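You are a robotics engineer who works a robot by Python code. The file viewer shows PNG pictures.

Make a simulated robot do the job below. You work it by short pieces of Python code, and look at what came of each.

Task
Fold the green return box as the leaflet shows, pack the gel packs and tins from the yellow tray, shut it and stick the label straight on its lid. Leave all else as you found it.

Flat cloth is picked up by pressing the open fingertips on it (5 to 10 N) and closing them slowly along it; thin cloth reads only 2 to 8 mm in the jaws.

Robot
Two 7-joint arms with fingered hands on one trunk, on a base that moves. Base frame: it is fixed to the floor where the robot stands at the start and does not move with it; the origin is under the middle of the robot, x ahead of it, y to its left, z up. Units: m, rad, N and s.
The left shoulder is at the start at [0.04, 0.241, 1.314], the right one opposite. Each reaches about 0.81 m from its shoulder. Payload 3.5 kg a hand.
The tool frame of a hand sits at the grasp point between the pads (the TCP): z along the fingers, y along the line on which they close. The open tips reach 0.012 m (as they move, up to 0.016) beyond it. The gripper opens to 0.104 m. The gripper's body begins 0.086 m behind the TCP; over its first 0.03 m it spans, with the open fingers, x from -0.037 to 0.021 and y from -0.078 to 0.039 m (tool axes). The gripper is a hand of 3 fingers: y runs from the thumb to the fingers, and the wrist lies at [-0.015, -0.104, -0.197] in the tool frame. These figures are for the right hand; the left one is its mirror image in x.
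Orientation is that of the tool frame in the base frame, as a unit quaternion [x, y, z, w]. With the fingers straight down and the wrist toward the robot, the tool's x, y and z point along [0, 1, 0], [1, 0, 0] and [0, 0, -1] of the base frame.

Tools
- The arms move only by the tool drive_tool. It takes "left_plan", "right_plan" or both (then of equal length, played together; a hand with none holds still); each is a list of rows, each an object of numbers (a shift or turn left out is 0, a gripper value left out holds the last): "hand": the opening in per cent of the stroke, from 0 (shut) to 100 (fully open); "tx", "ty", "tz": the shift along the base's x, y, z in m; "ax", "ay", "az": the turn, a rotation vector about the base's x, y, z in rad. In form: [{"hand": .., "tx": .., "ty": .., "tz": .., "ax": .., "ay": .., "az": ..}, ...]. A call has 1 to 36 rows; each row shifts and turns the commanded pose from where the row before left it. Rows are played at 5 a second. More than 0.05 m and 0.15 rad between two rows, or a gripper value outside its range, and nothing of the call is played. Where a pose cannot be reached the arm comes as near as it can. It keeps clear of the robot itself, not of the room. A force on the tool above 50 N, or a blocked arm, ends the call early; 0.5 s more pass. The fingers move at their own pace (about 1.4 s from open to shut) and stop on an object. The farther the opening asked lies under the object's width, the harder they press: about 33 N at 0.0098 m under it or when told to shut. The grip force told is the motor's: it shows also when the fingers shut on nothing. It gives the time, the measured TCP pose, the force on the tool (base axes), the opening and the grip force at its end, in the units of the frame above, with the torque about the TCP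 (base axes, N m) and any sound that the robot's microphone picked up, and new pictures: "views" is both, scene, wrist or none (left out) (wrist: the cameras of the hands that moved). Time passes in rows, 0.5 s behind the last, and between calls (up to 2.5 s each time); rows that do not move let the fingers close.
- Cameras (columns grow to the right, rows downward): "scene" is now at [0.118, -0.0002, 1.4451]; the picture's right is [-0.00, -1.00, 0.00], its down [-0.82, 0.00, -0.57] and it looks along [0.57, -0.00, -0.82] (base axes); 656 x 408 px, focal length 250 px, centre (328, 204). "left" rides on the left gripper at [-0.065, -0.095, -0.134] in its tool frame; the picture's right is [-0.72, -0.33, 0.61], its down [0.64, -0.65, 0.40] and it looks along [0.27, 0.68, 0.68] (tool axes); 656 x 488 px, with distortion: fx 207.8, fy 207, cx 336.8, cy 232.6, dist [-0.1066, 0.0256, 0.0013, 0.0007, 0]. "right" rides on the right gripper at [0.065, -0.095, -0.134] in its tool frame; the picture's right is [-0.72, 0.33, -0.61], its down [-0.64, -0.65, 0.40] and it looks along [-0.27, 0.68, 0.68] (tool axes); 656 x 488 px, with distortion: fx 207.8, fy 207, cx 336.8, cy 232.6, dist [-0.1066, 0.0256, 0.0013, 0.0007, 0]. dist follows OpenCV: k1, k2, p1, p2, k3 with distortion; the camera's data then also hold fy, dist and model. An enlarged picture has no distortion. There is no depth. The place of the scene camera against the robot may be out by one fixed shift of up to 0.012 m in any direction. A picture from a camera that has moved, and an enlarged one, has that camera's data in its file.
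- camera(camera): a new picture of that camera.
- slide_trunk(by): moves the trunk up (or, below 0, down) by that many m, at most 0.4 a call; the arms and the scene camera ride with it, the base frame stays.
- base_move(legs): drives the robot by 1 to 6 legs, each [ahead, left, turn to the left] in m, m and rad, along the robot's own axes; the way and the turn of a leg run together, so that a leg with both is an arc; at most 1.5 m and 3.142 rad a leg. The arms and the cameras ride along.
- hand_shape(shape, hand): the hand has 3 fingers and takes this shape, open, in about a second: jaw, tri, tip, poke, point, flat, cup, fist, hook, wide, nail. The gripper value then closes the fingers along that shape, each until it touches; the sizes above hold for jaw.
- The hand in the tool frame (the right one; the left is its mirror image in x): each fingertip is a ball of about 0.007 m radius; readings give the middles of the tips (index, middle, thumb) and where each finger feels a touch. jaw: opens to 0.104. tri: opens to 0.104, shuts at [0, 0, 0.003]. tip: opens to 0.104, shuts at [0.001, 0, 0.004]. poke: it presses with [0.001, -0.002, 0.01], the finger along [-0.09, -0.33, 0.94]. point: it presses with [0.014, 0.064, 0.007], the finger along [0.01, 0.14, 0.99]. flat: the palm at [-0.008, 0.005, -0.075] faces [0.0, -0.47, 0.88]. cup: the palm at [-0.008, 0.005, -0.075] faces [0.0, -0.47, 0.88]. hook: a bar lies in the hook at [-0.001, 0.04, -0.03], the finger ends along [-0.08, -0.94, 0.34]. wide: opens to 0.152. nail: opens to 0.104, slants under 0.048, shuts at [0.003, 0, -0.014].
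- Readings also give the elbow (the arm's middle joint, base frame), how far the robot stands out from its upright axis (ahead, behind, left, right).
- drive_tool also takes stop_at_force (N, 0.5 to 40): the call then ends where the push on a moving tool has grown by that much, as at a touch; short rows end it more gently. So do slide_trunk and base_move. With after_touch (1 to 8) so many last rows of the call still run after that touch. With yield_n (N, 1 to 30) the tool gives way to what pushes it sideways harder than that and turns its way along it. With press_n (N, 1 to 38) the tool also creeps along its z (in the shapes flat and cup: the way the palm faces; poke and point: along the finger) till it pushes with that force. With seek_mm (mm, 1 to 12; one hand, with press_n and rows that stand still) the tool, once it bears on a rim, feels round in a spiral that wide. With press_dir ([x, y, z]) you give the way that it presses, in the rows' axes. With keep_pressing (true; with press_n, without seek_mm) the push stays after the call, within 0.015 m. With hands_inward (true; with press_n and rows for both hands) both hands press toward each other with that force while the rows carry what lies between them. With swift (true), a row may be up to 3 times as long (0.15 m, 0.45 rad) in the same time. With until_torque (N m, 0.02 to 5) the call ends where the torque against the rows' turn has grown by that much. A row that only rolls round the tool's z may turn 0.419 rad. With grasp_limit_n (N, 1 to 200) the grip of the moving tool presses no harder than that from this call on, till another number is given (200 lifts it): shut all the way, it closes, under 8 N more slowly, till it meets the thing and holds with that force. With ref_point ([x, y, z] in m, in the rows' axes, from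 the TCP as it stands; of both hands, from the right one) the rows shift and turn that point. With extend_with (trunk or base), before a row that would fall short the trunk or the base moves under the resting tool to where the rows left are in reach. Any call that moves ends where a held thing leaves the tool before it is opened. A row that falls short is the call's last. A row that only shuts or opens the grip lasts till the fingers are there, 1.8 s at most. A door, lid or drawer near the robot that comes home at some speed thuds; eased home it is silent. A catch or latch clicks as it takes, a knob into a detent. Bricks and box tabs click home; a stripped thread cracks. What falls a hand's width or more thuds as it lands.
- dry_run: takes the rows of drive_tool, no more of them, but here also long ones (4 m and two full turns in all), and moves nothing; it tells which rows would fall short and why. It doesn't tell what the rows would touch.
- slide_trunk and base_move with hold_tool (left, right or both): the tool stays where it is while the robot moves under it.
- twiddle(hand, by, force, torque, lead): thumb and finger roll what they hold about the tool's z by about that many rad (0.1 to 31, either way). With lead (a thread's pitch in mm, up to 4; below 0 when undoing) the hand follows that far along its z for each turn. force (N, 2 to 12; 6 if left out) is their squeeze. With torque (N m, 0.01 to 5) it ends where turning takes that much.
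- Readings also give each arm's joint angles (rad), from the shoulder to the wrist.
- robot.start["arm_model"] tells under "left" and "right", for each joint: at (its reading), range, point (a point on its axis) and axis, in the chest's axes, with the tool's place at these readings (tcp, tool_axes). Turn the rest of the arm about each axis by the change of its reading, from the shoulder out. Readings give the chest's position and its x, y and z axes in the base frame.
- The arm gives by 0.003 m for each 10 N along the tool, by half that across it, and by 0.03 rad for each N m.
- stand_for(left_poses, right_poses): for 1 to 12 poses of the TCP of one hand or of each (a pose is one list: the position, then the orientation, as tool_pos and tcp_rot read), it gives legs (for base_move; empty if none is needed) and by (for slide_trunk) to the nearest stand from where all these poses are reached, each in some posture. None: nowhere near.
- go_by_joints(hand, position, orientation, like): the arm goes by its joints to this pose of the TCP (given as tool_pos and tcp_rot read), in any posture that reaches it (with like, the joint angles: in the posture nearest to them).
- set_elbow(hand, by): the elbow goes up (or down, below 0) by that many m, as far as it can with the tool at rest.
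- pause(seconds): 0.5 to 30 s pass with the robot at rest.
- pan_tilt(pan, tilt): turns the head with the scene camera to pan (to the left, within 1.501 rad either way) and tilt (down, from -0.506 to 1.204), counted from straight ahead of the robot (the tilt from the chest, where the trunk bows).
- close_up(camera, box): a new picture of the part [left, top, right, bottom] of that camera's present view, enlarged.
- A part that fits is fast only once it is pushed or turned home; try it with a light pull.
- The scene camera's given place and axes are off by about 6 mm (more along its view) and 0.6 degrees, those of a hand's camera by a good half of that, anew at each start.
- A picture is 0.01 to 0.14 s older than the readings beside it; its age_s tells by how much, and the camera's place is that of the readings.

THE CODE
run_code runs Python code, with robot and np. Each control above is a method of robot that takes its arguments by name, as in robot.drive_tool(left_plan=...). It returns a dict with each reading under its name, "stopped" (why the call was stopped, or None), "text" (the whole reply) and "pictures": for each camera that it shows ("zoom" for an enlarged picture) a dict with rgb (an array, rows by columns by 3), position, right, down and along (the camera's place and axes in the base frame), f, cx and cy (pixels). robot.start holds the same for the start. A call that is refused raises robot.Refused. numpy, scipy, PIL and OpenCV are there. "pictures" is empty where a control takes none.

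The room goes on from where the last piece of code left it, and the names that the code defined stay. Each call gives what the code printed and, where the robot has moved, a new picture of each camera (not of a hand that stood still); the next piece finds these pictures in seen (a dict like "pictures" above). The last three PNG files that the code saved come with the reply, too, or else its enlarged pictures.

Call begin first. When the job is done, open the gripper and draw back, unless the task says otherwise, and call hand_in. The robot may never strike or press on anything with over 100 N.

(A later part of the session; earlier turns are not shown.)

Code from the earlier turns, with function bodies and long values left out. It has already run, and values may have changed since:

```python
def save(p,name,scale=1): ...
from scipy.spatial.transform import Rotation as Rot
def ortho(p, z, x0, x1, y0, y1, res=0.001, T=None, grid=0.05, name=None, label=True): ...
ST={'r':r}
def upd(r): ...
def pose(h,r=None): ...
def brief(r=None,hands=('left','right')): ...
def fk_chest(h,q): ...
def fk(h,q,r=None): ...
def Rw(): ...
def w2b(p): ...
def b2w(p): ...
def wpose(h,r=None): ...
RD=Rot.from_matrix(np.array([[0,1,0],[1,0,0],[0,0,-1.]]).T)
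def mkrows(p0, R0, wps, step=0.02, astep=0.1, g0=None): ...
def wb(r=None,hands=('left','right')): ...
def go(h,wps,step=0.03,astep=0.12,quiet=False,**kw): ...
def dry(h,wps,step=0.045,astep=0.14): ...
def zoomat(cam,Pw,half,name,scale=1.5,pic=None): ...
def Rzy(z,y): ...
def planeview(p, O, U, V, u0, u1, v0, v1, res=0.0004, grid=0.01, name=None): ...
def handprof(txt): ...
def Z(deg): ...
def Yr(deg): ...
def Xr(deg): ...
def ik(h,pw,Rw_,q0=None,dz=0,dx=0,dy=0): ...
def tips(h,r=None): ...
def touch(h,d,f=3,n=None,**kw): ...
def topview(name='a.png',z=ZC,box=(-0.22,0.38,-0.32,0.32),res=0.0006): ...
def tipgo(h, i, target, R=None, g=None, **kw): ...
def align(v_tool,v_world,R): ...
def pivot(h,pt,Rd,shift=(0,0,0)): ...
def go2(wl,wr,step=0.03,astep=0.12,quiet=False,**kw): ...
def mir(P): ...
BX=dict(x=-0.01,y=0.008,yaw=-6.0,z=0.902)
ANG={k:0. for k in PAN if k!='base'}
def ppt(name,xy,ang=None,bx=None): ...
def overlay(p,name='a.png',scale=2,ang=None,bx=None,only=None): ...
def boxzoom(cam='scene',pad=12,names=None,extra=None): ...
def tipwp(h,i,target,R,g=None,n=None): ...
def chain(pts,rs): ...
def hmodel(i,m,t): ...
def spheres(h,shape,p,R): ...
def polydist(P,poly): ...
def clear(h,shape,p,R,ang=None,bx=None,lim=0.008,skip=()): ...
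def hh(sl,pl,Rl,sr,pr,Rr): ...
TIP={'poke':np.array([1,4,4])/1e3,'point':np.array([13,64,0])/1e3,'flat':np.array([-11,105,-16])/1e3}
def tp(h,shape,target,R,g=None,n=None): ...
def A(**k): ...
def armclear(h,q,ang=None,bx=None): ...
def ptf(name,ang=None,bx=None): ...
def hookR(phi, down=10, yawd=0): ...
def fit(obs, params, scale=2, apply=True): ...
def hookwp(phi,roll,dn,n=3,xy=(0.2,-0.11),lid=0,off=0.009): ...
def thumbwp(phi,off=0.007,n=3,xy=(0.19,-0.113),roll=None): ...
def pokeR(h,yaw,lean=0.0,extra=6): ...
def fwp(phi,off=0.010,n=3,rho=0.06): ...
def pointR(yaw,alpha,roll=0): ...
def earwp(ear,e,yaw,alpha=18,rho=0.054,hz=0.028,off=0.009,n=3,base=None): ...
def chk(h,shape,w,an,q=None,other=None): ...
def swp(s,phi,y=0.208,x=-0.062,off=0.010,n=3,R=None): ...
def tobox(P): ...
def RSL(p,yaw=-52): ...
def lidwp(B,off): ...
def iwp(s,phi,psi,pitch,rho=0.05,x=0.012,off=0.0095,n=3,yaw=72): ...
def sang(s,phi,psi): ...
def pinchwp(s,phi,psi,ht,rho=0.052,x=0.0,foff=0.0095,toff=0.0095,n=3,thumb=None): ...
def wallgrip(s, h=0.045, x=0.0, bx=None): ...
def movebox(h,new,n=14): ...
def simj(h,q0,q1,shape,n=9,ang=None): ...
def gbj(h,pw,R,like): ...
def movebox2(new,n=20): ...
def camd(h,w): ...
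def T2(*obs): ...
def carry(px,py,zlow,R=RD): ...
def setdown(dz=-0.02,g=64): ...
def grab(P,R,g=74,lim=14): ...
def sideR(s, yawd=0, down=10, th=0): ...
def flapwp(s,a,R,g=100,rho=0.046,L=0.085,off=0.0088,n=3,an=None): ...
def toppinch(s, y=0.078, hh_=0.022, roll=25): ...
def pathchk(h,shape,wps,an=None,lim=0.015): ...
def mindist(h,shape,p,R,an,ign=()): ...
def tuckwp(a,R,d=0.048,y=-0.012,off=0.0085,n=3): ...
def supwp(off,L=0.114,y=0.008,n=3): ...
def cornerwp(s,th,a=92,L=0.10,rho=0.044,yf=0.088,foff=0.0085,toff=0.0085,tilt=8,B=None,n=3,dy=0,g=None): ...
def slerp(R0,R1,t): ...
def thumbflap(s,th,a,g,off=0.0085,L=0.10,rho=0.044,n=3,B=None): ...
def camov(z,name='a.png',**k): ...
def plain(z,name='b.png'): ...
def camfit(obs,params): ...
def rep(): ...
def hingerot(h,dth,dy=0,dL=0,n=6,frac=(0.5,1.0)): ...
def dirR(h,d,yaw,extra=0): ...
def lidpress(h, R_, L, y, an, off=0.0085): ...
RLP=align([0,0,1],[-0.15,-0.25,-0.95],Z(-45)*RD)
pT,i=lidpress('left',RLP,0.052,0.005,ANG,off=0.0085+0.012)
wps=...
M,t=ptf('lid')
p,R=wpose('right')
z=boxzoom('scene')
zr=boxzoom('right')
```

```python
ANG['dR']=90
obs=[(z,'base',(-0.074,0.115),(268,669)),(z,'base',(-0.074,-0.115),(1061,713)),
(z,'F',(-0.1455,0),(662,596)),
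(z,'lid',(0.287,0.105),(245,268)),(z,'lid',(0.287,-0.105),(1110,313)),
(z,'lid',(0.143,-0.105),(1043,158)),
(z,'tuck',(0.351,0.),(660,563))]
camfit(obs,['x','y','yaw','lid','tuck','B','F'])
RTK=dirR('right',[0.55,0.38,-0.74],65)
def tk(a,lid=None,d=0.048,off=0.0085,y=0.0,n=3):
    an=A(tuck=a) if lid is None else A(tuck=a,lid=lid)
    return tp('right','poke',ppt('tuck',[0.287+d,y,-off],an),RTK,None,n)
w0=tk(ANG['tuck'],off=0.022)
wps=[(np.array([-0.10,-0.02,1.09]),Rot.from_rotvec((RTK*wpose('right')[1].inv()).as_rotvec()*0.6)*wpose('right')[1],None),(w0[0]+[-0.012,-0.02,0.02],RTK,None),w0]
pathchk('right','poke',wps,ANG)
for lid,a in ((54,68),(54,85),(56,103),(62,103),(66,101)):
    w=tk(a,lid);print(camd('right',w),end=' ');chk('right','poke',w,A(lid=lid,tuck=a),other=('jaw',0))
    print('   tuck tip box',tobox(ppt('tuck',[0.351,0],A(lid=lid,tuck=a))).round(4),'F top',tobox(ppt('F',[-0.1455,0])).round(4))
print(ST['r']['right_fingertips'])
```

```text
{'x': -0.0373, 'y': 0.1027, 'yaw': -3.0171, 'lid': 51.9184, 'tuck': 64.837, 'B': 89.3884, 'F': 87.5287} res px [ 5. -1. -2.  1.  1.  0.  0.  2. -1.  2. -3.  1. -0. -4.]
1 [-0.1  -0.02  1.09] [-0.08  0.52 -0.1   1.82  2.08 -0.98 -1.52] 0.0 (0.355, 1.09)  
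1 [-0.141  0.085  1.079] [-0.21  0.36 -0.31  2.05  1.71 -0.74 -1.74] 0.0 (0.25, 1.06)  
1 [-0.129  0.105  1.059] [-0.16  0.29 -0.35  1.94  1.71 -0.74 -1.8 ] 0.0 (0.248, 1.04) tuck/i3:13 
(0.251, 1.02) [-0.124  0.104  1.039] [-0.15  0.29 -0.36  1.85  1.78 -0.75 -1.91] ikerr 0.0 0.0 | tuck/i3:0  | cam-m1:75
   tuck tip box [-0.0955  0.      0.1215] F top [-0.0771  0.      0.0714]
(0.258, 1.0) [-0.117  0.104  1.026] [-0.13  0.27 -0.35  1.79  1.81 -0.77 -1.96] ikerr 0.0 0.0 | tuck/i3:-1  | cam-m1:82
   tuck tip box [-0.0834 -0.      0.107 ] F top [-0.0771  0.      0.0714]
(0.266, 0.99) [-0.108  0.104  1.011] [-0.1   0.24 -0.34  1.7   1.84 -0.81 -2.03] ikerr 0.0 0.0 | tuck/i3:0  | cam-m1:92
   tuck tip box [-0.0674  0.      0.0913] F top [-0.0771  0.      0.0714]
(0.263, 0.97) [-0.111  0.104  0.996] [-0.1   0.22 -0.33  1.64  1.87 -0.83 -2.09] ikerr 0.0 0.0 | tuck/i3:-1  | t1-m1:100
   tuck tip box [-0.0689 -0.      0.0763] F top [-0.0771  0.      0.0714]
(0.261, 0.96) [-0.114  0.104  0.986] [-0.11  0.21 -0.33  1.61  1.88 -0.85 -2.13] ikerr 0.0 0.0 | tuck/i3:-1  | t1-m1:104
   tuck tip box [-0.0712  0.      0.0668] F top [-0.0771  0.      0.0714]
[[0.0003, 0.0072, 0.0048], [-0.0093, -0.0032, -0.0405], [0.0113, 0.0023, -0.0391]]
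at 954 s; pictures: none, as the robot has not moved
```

```python
r=go('right',wps,step=0.02,astep=0.1)
TIP['poke']=np.array([0.0003,0.006,0.0045])
r=go('right',[tk(66,n=4),tk(73),tk(80),tk(86),(None,None,None,3)],stop_at_force=7);wb()
ANG['tuck']=86
z=boxzoom('scene');camov(z);plain(z)
zr=boxzoom('right');camov(zr,'r.png')
```

```text
right W [-0.1312  0.1064  1.0585] z [ 0.5   0.67 -0.56] y [-0.02  0.65  0.76] Fw [-0.2 -0.4 -1.8] w 0.0002 gf 0.0 poke q [-0.161, 0.288, -0.354, 1.943, 1.695, -0.742, -1.796]
right W [-0.1141  0.1019  1.0288] z [ 0.5   0.67 -0.55] y [-0.02  0.65  0.76] Fw [-1.6  0.7  1.5] w 0.0002 gf 0.1 poke q [-0.122, 0.243, -0.325, 1.785, 1.784, -0.806, -1.946]
  > left_mean force: [0.91, 0.45, 0.78]
  > right_mean force: [-1.76, -0.08, 1.7]
  > right_touch: [[-0.003, 0.0006, 0.0102], -, -]
left W [0.0086 0.1044 1.0106] z [-0.14 -0.25 -0.96] y [ 0.71 -0.7   0.08] Fw [ 0.8 -0.2  0.3] w 0.0 gf 25.6 jaw q [0.965, 0.415, -1.286, 1.421, 1.178, -0.733, 0.166]
right W [-0.1141  0.1019  1.0288] z [ 0.5   0.67 -0.55] y [-0.02  0.65  0.76] Fw [-1.6  0.7  1.5] w 0.0002 gf 0.1 poke q [-0.122, 0.243, -0.325, 1.785, 1.784, -0.806, -1.946]
  > left_mean force: [0.91, 0.45, 0.78]
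  > right_mean force: [-1.76, -0.08, 1.7]
  > right_touch: [[-0.003, 0.0006, 0.0102], -, -]
at 962 s; pictures: scene, right, a.png, b.png, r.png
```

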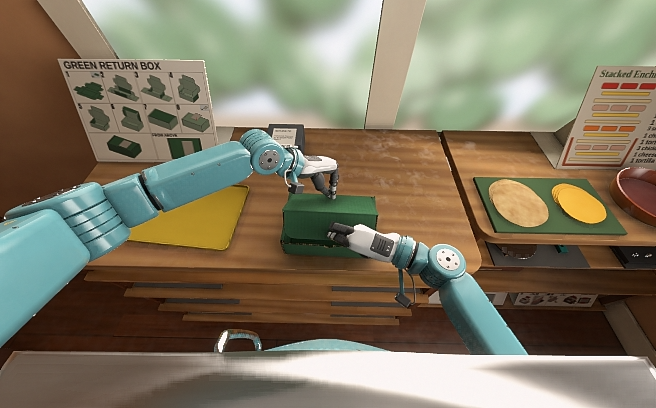

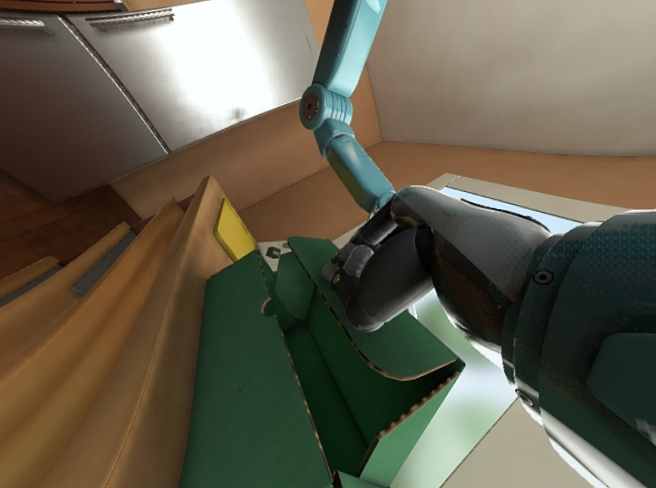

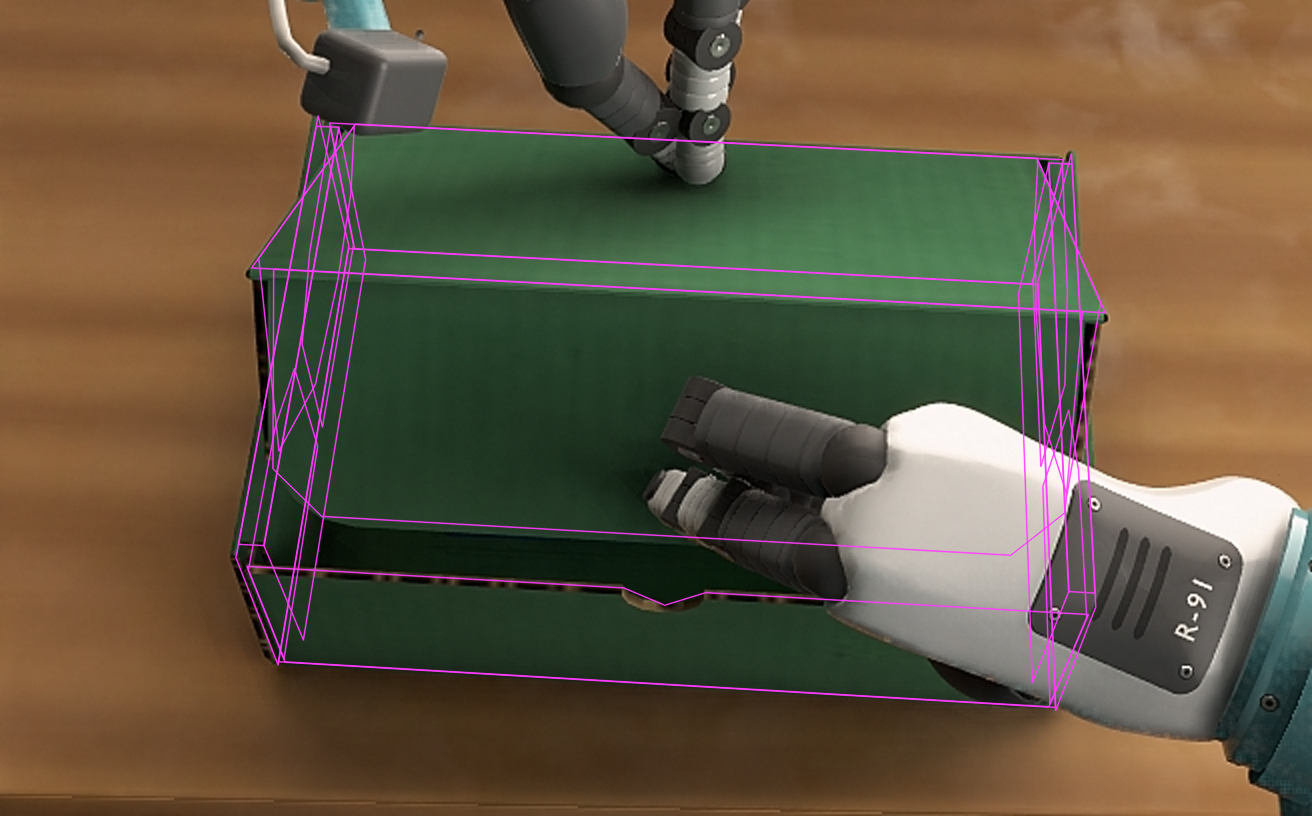

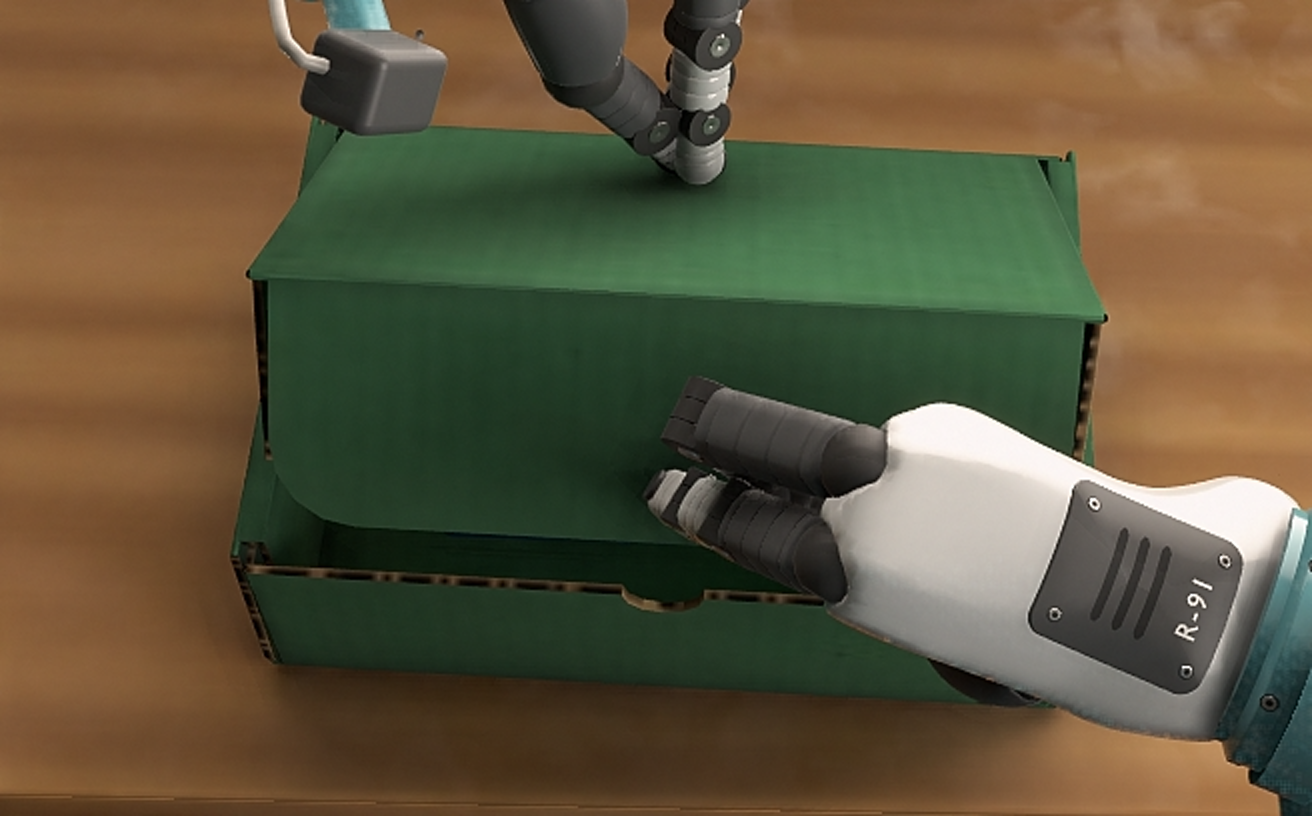

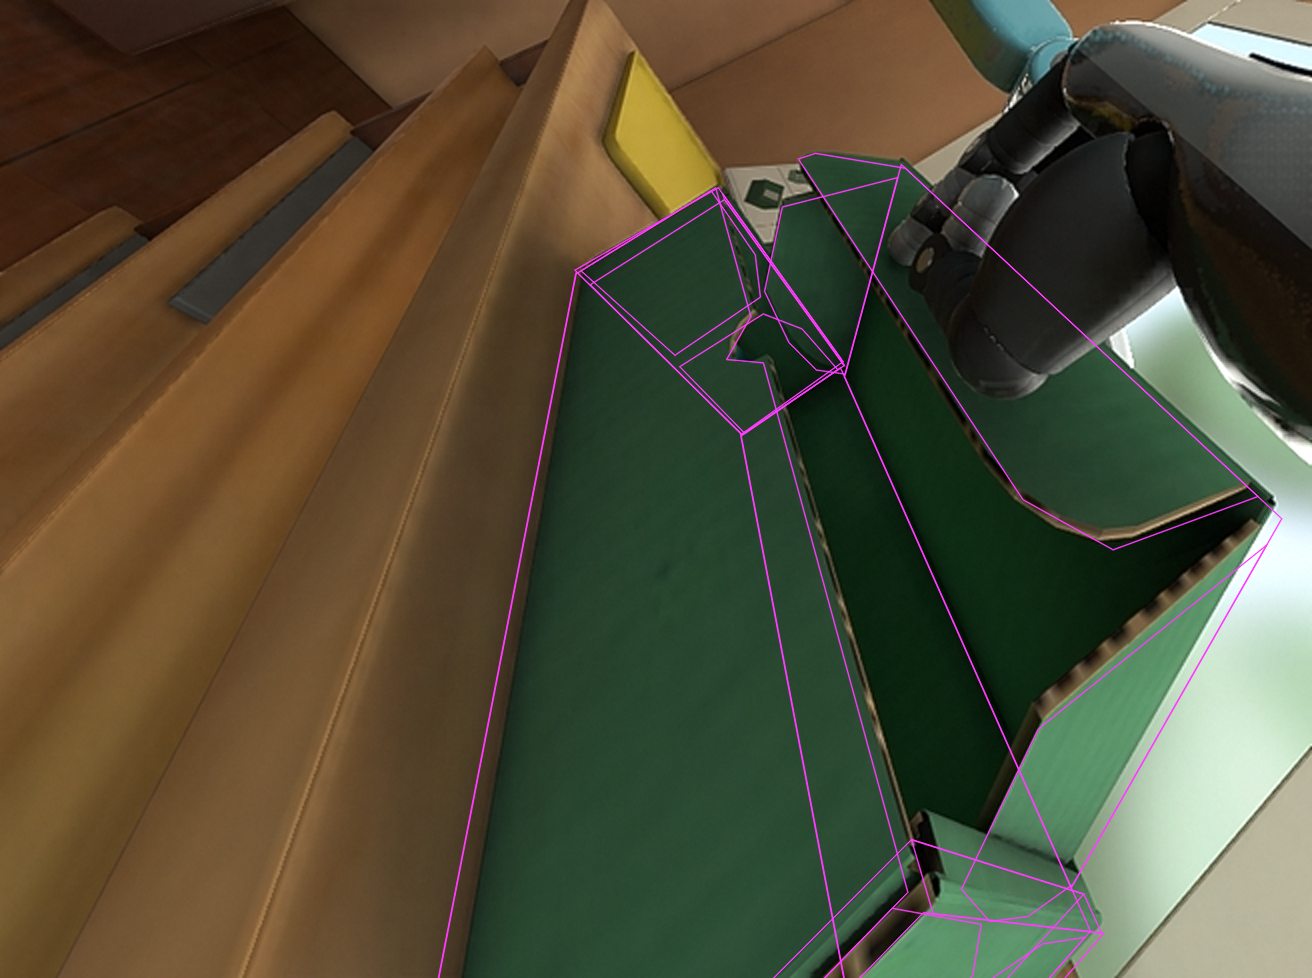

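```python
ANG['lid']=52.5
def lidwp(dths,n=3):
    p,R=wpose('left');M,t=ptf('lid');H=ppt('lid',[0.143,0]);ax=-M[:,1];c=tips('left')[0]
    return [(p+(H+Rot.from_rotvec(ax*np.radians(d)).apply(c-H)-c),R,None,n) for d in dths]
wl=lidwp([2,4,6])+[(None,None,None,3)]
wr=[tk(92,54.5),tk(98,56.5),tk(103,58.5),(None,None,None,3)]
r=go2(wl,wr,stop_at_force=7)
ANG['tuck']=102;ANG['lid']=58.5
z=boxzoom('scene');camov(z)
zr=boxzoom('right');camov(zr,'r.png')
zl=boxzoom('left');camov(zl,'l.png')
```

```text
left W [0.0048 0.1041 1.0071] z [-0.14 -0.25 -0.96] y [ 0.71 -0.7   0.08] Fw [ 0.9 -0.7  2.5] w 0.0 gf 24.9 jaw q [0.955, 0.417, -1.288, 1.429, 1.164, -0.728, 0.173]
right W [-0.1108  0.1017  1.0019] z [ 0.49  0.66 -0.56] y [-0.02  0.65  0.76] Fw [-2.2 -1.1  0.2] w 0.0002 gf 0.0 poke q [-0.106, 0.213, -0.312, 1.676, 1.819, -0.845, -2.037]
  > left_mean force: [0.62, 0.34, 1.94]
  > right_mean force: [-2.26, -2.11, 1.14]
  > right_touch: [[-0.003, 0.0035, 0.0105], -, -]
at 968 s; pictures: scene, right, left, a.png, r.png, l.png
```

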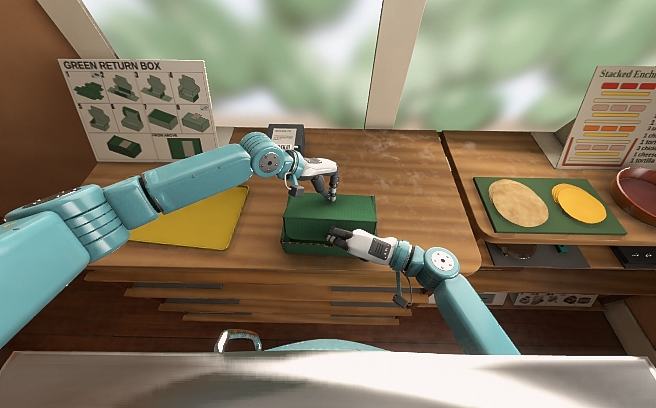

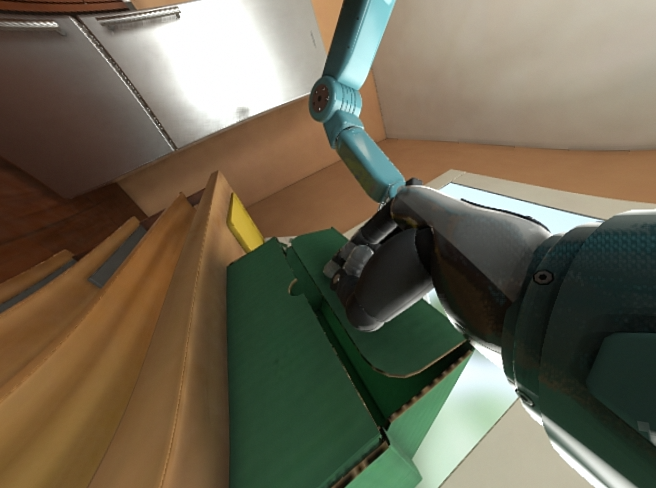

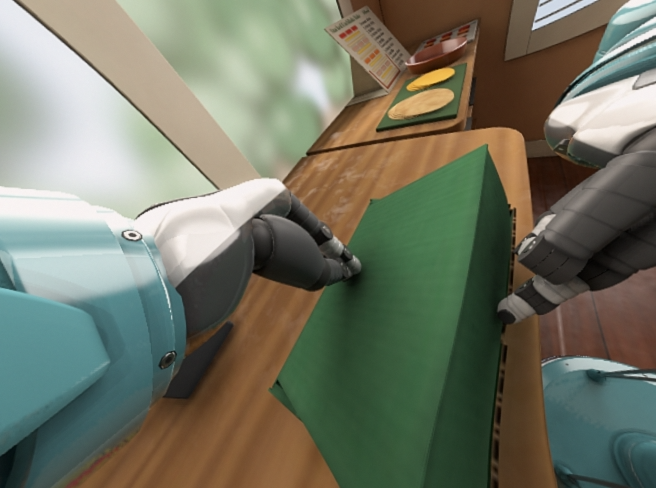

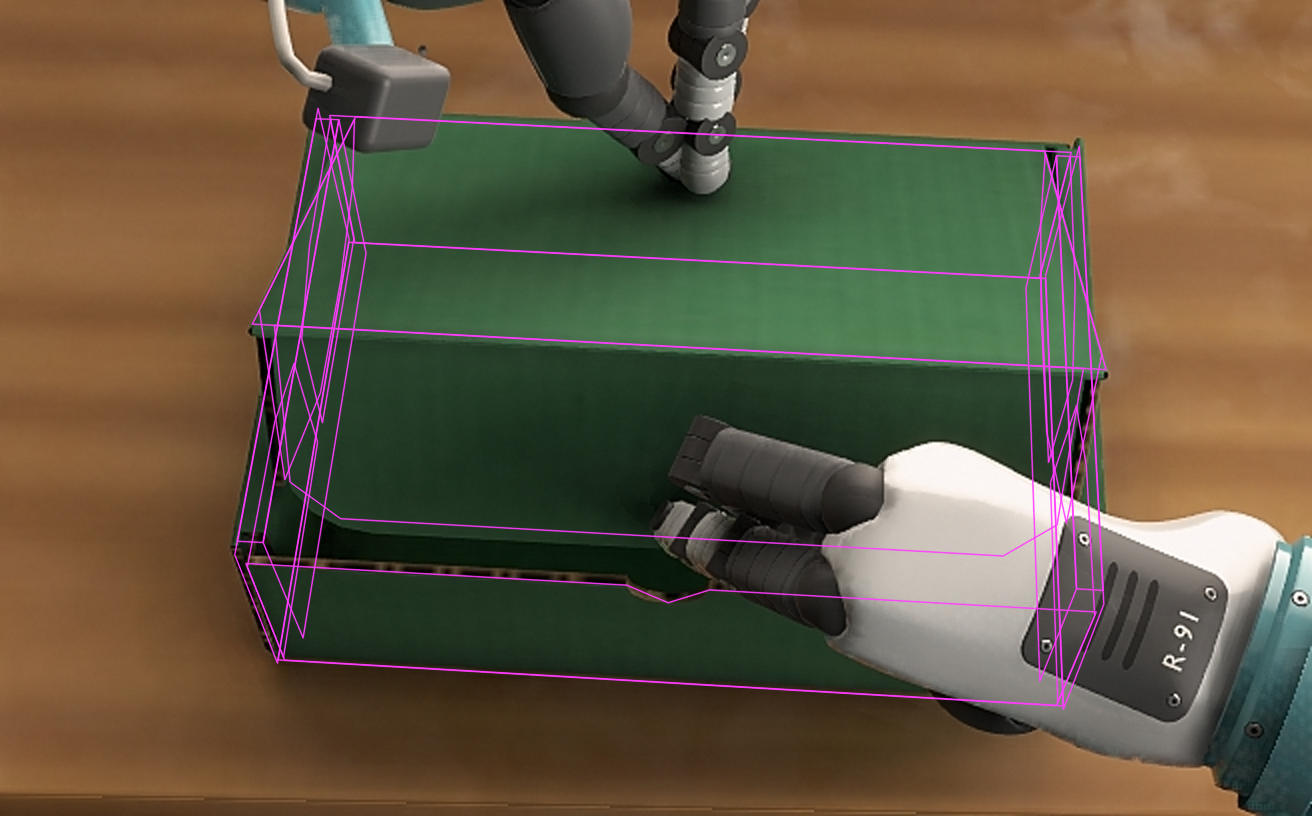

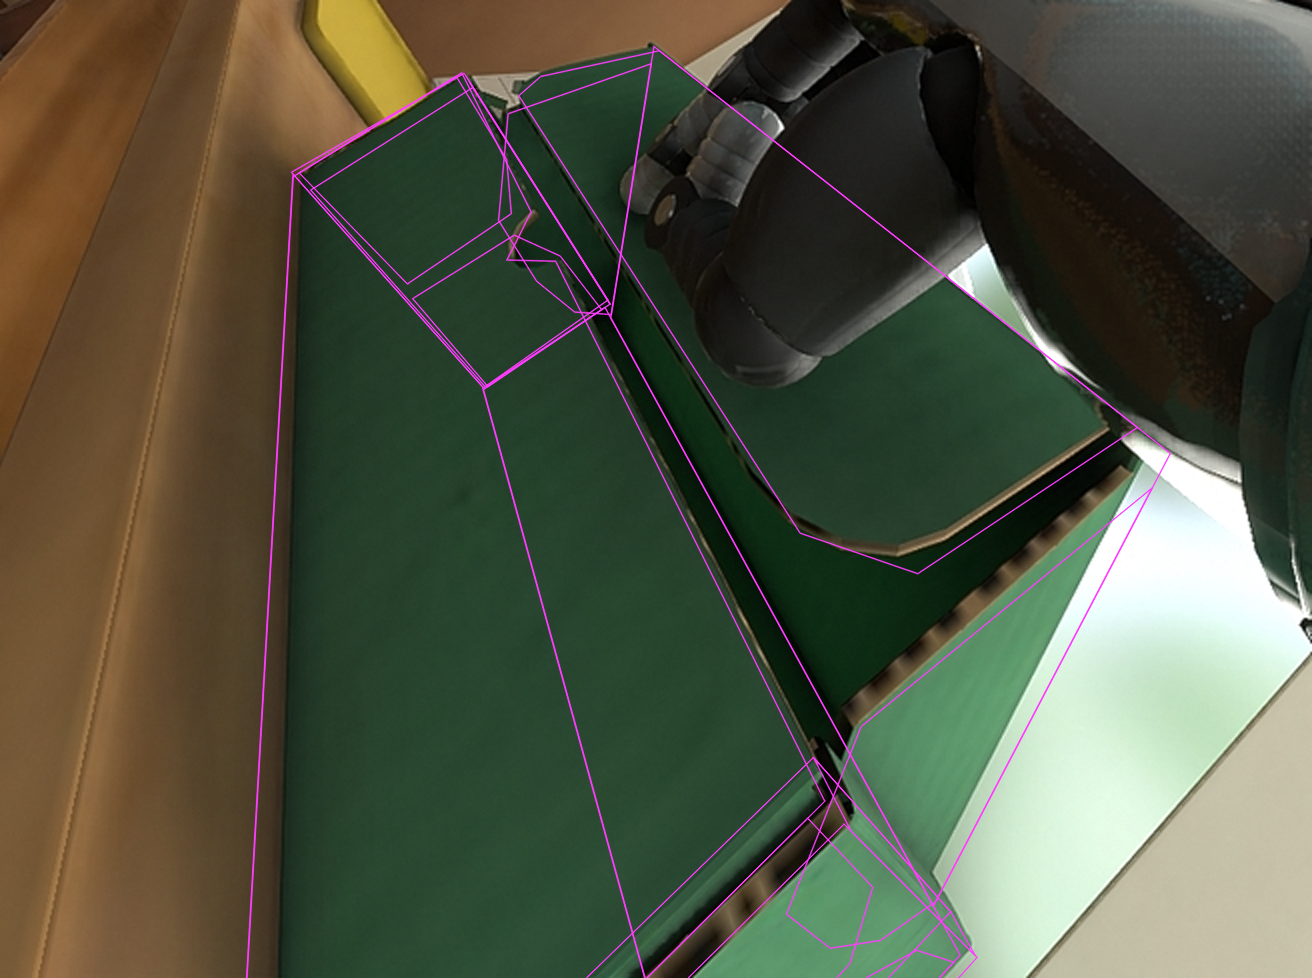

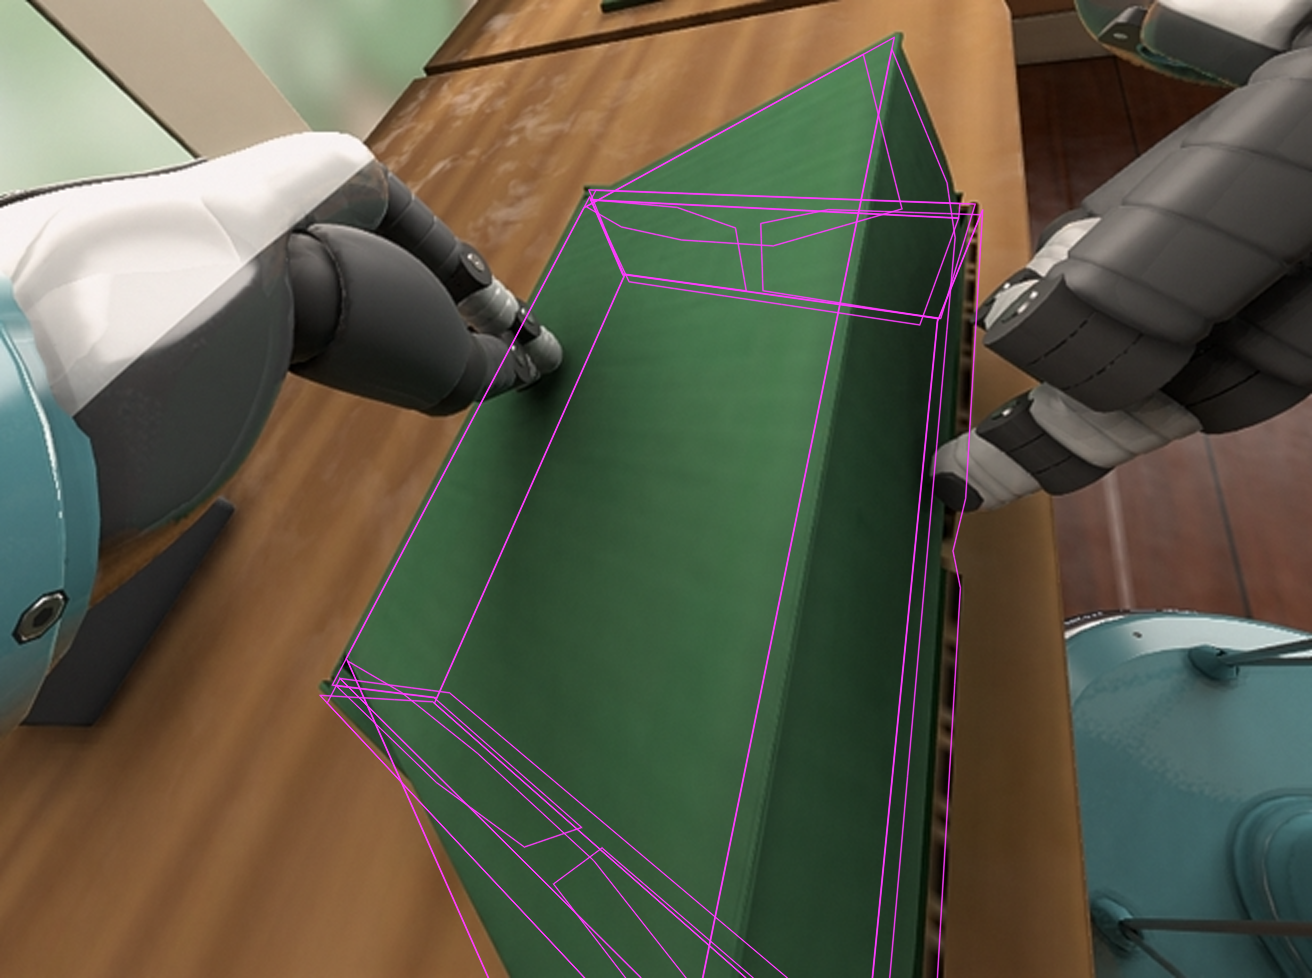

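```python
ANG['lid']=59.5;BX['x']+=0.001
print(tobox(tips('right')[0]))
p,R=wpose('right')
wl=[(None,None,None,3)]+lidwp([3,6])+[(None,None,None,3)]
wr=[(p+[0.003,0,-0.001],R,None,3),(p+[0.002,0,-0.008],R,None,3),(p+[0.0005,0,-0.015],R,None,3),(None,None,None,3)]
r=go2(wl,wr,stop_at_force=6)
print(tobox(tips('right')[0]))
ANG['tuck']=101;ANG['lid']=65.5
z=boxzoom('scene');plain(z)
zr=boxzoom('right');plain(zr,'r.png')
zl=boxzoom('left');plain(zl,'l.png')
```

```text
[-0.0741 -0.0048  0.0989]
left W [0.0016 0.1048 1.0036] z [-0.14 -0.25 -0.96] y [ 0.71 -0.7   0.08] Fw [0.3 0.1 0.8] w 0.0 gf 25.0 jaw q [0.944, 0.426, -1.29, 1.442, 1.154, -0.723, 0.182]
right W [-0.1093  0.1035  0.9892] z [ 0.5   0.66 -0.56] y [-0.02  0.65  0.76] Fw [-2.1 -0.2  0.6] w 0.0002 gf 0.0 poke q [-0.089, 0.22, -0.339, 1.623, 1.869, -0.833, -2.098]
  > left_mean force: [0.22, 0.28, 1.03]
  > right_mean force: [-1.65, -0.54, 1.23]
  > right_touch: [[-0.0006, -0.0083, 0.0052], -, -]
[-0.0763 -0.0107  0.0805]
at 976 s; pictures: scene, right, left, b.png, r.png, l.png
```

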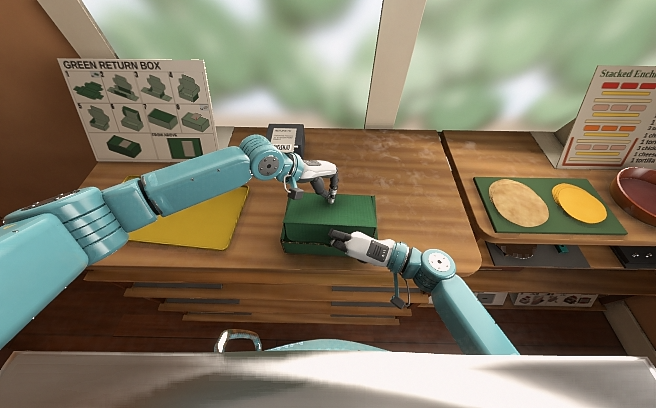

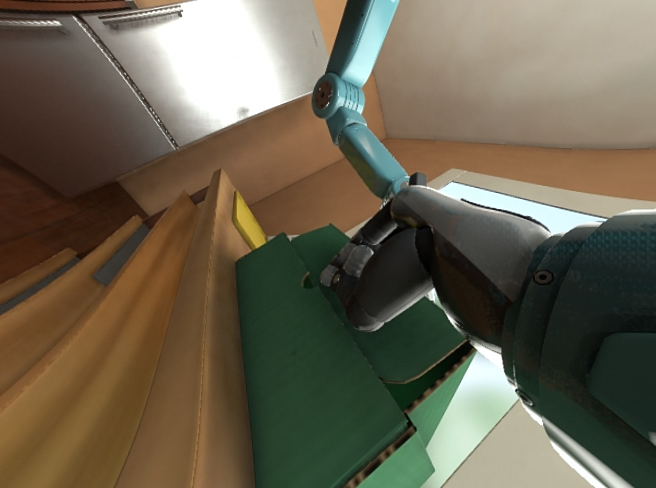

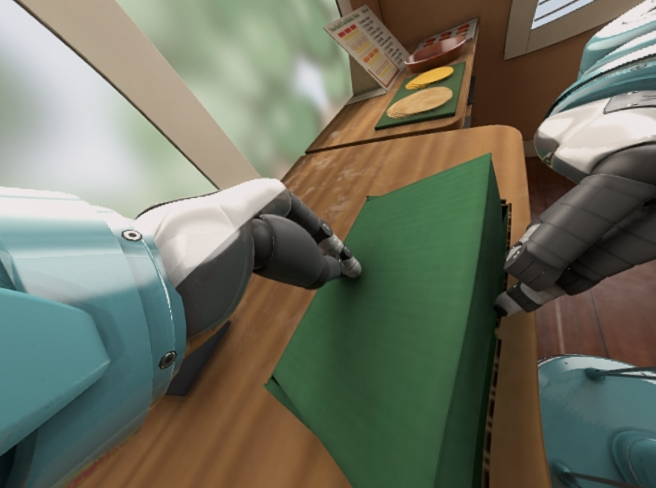

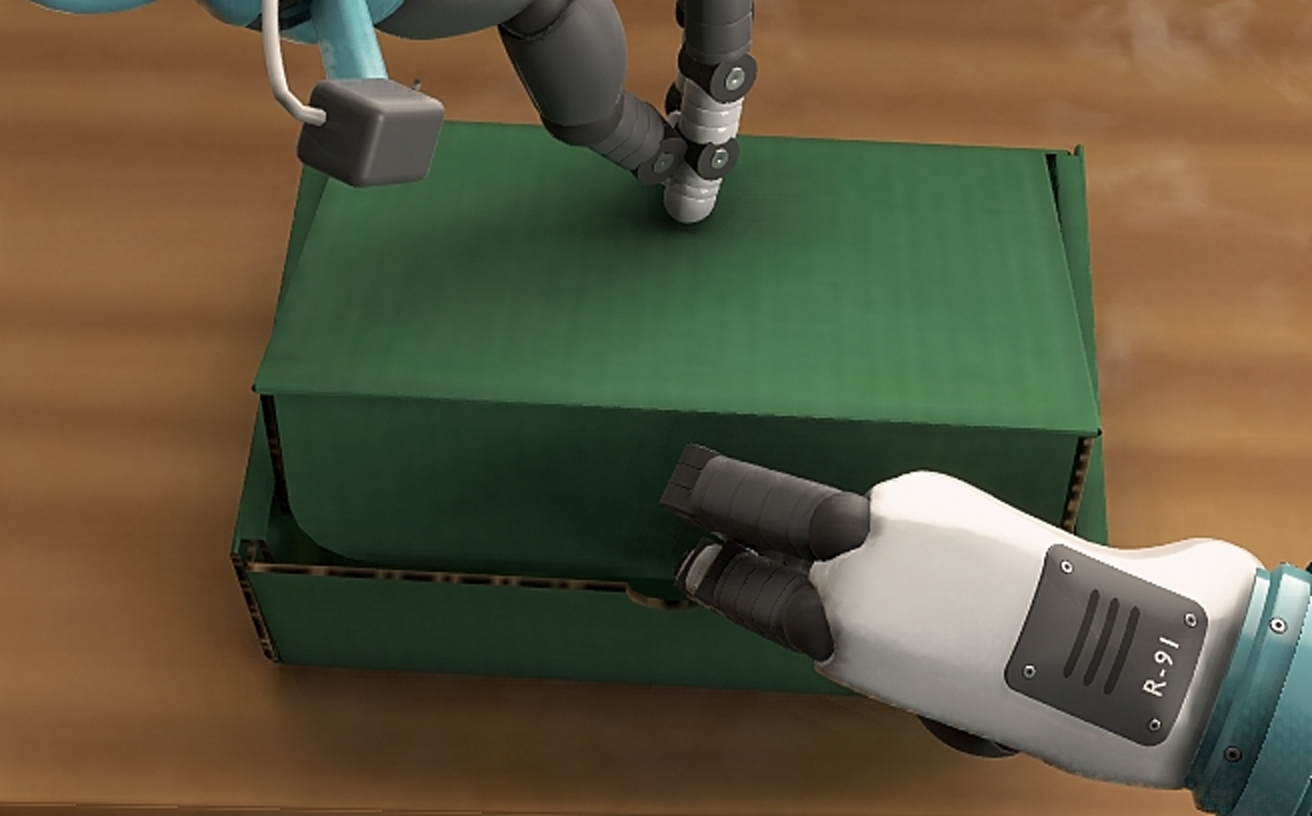

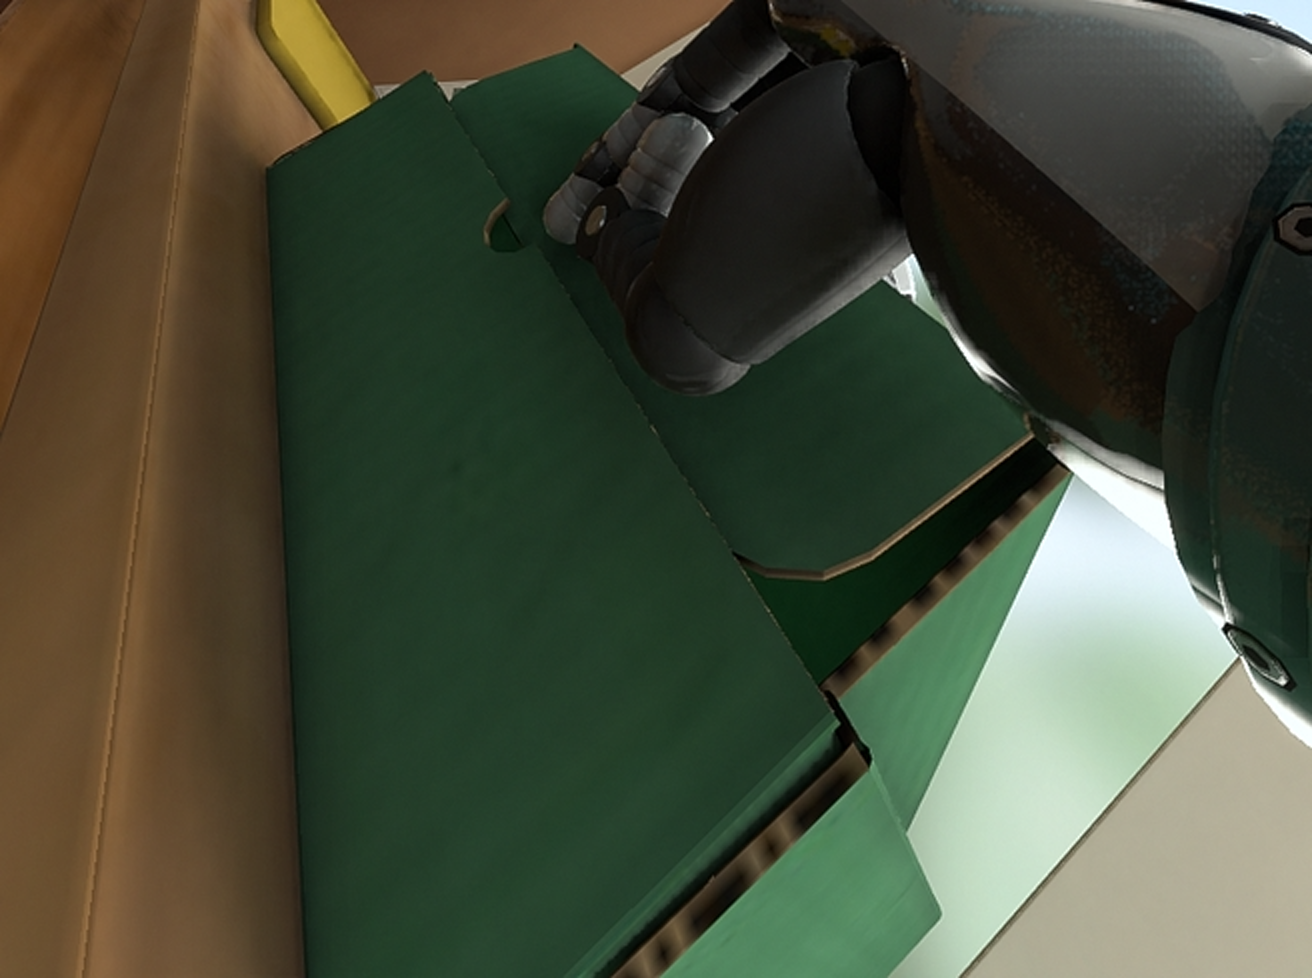

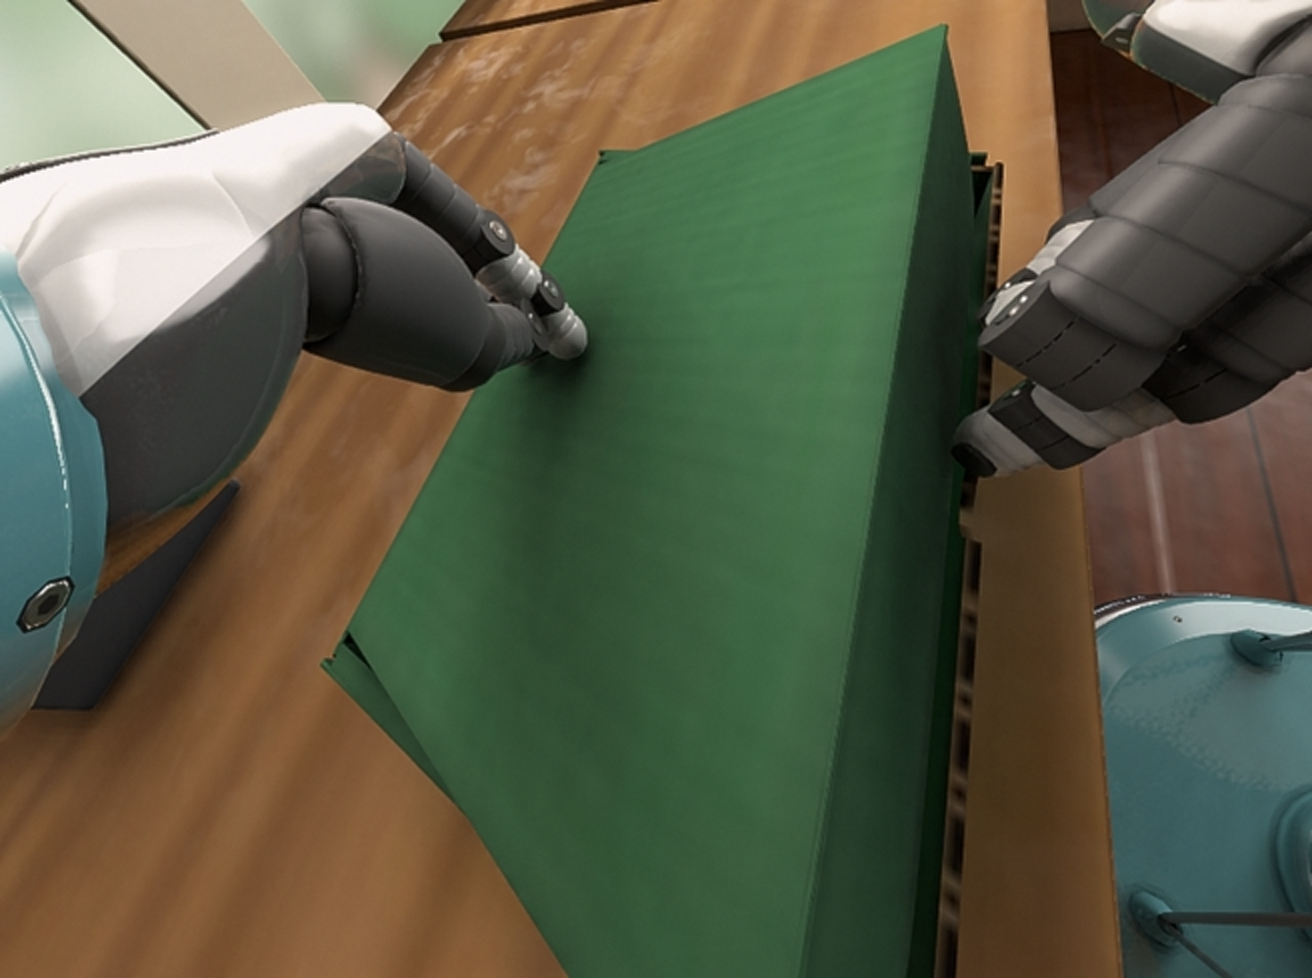

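```python
r=go('left',lidwp([3,6,8.5])+[(None,None,None,3)],stop_at_force=10);wb()
print(tobox(tips('right')[0]))
ANG['tuck']=98;ANG['lid']=72
z=boxzoom('scene');camov(z)
zr=boxzoom('right');plain(zr,'r.png')
```

```text
left W [0.     0.1086 0.9994] z [-0.13 -0.26 -0.96] y [ 0.72 -0.69  0.09] Fw [4.6 2.5 8.1] w 0.0 gf 25.2 jaw q [0.932, 0.435, -1.29, 1.452, 1.133, -0.709, 0.187]
  > left_mean force: [3.22, 0.7, 8.18]
  > right_mean force: [-2.01, -0.74, -0.29]
  > right_touch: [[-0.0015, -0.009, 0.0056], -, -]
left W [0.     0.1086 0.9994] z [-0.13 -0.26 -0.96] y [ 0.72 -0.69  0.09] Fw [4.6 2.5 8.1] w 0.0 gf 25.2 jaw q [0.932, 0.435, -1.29, 1.452, 1.133, -0.709, 0.187]
right W [-0.1087  0.1033  0.9895] z [ 0.49  0.66 -0.56] y [-0.02  0.65  0.76] Fw [-2.1 -0.8 -0.1] w 0.0002 gf 0.1 poke q [-0.089, 0.22, -0.339, 1.623, 1.869, -0.833, -2.098]
  > left_mean force: [3.22, 0.7, 8.18]
  > right_mean force: [-2.01, -0.74, -0.29]
  > right_touch: [[-0.0015, -0.009, 0.0056], -, -]
[-0.0756 -0.0112  0.08  ]
at 981 s; pictures: scene, left, a.png, r.png
```

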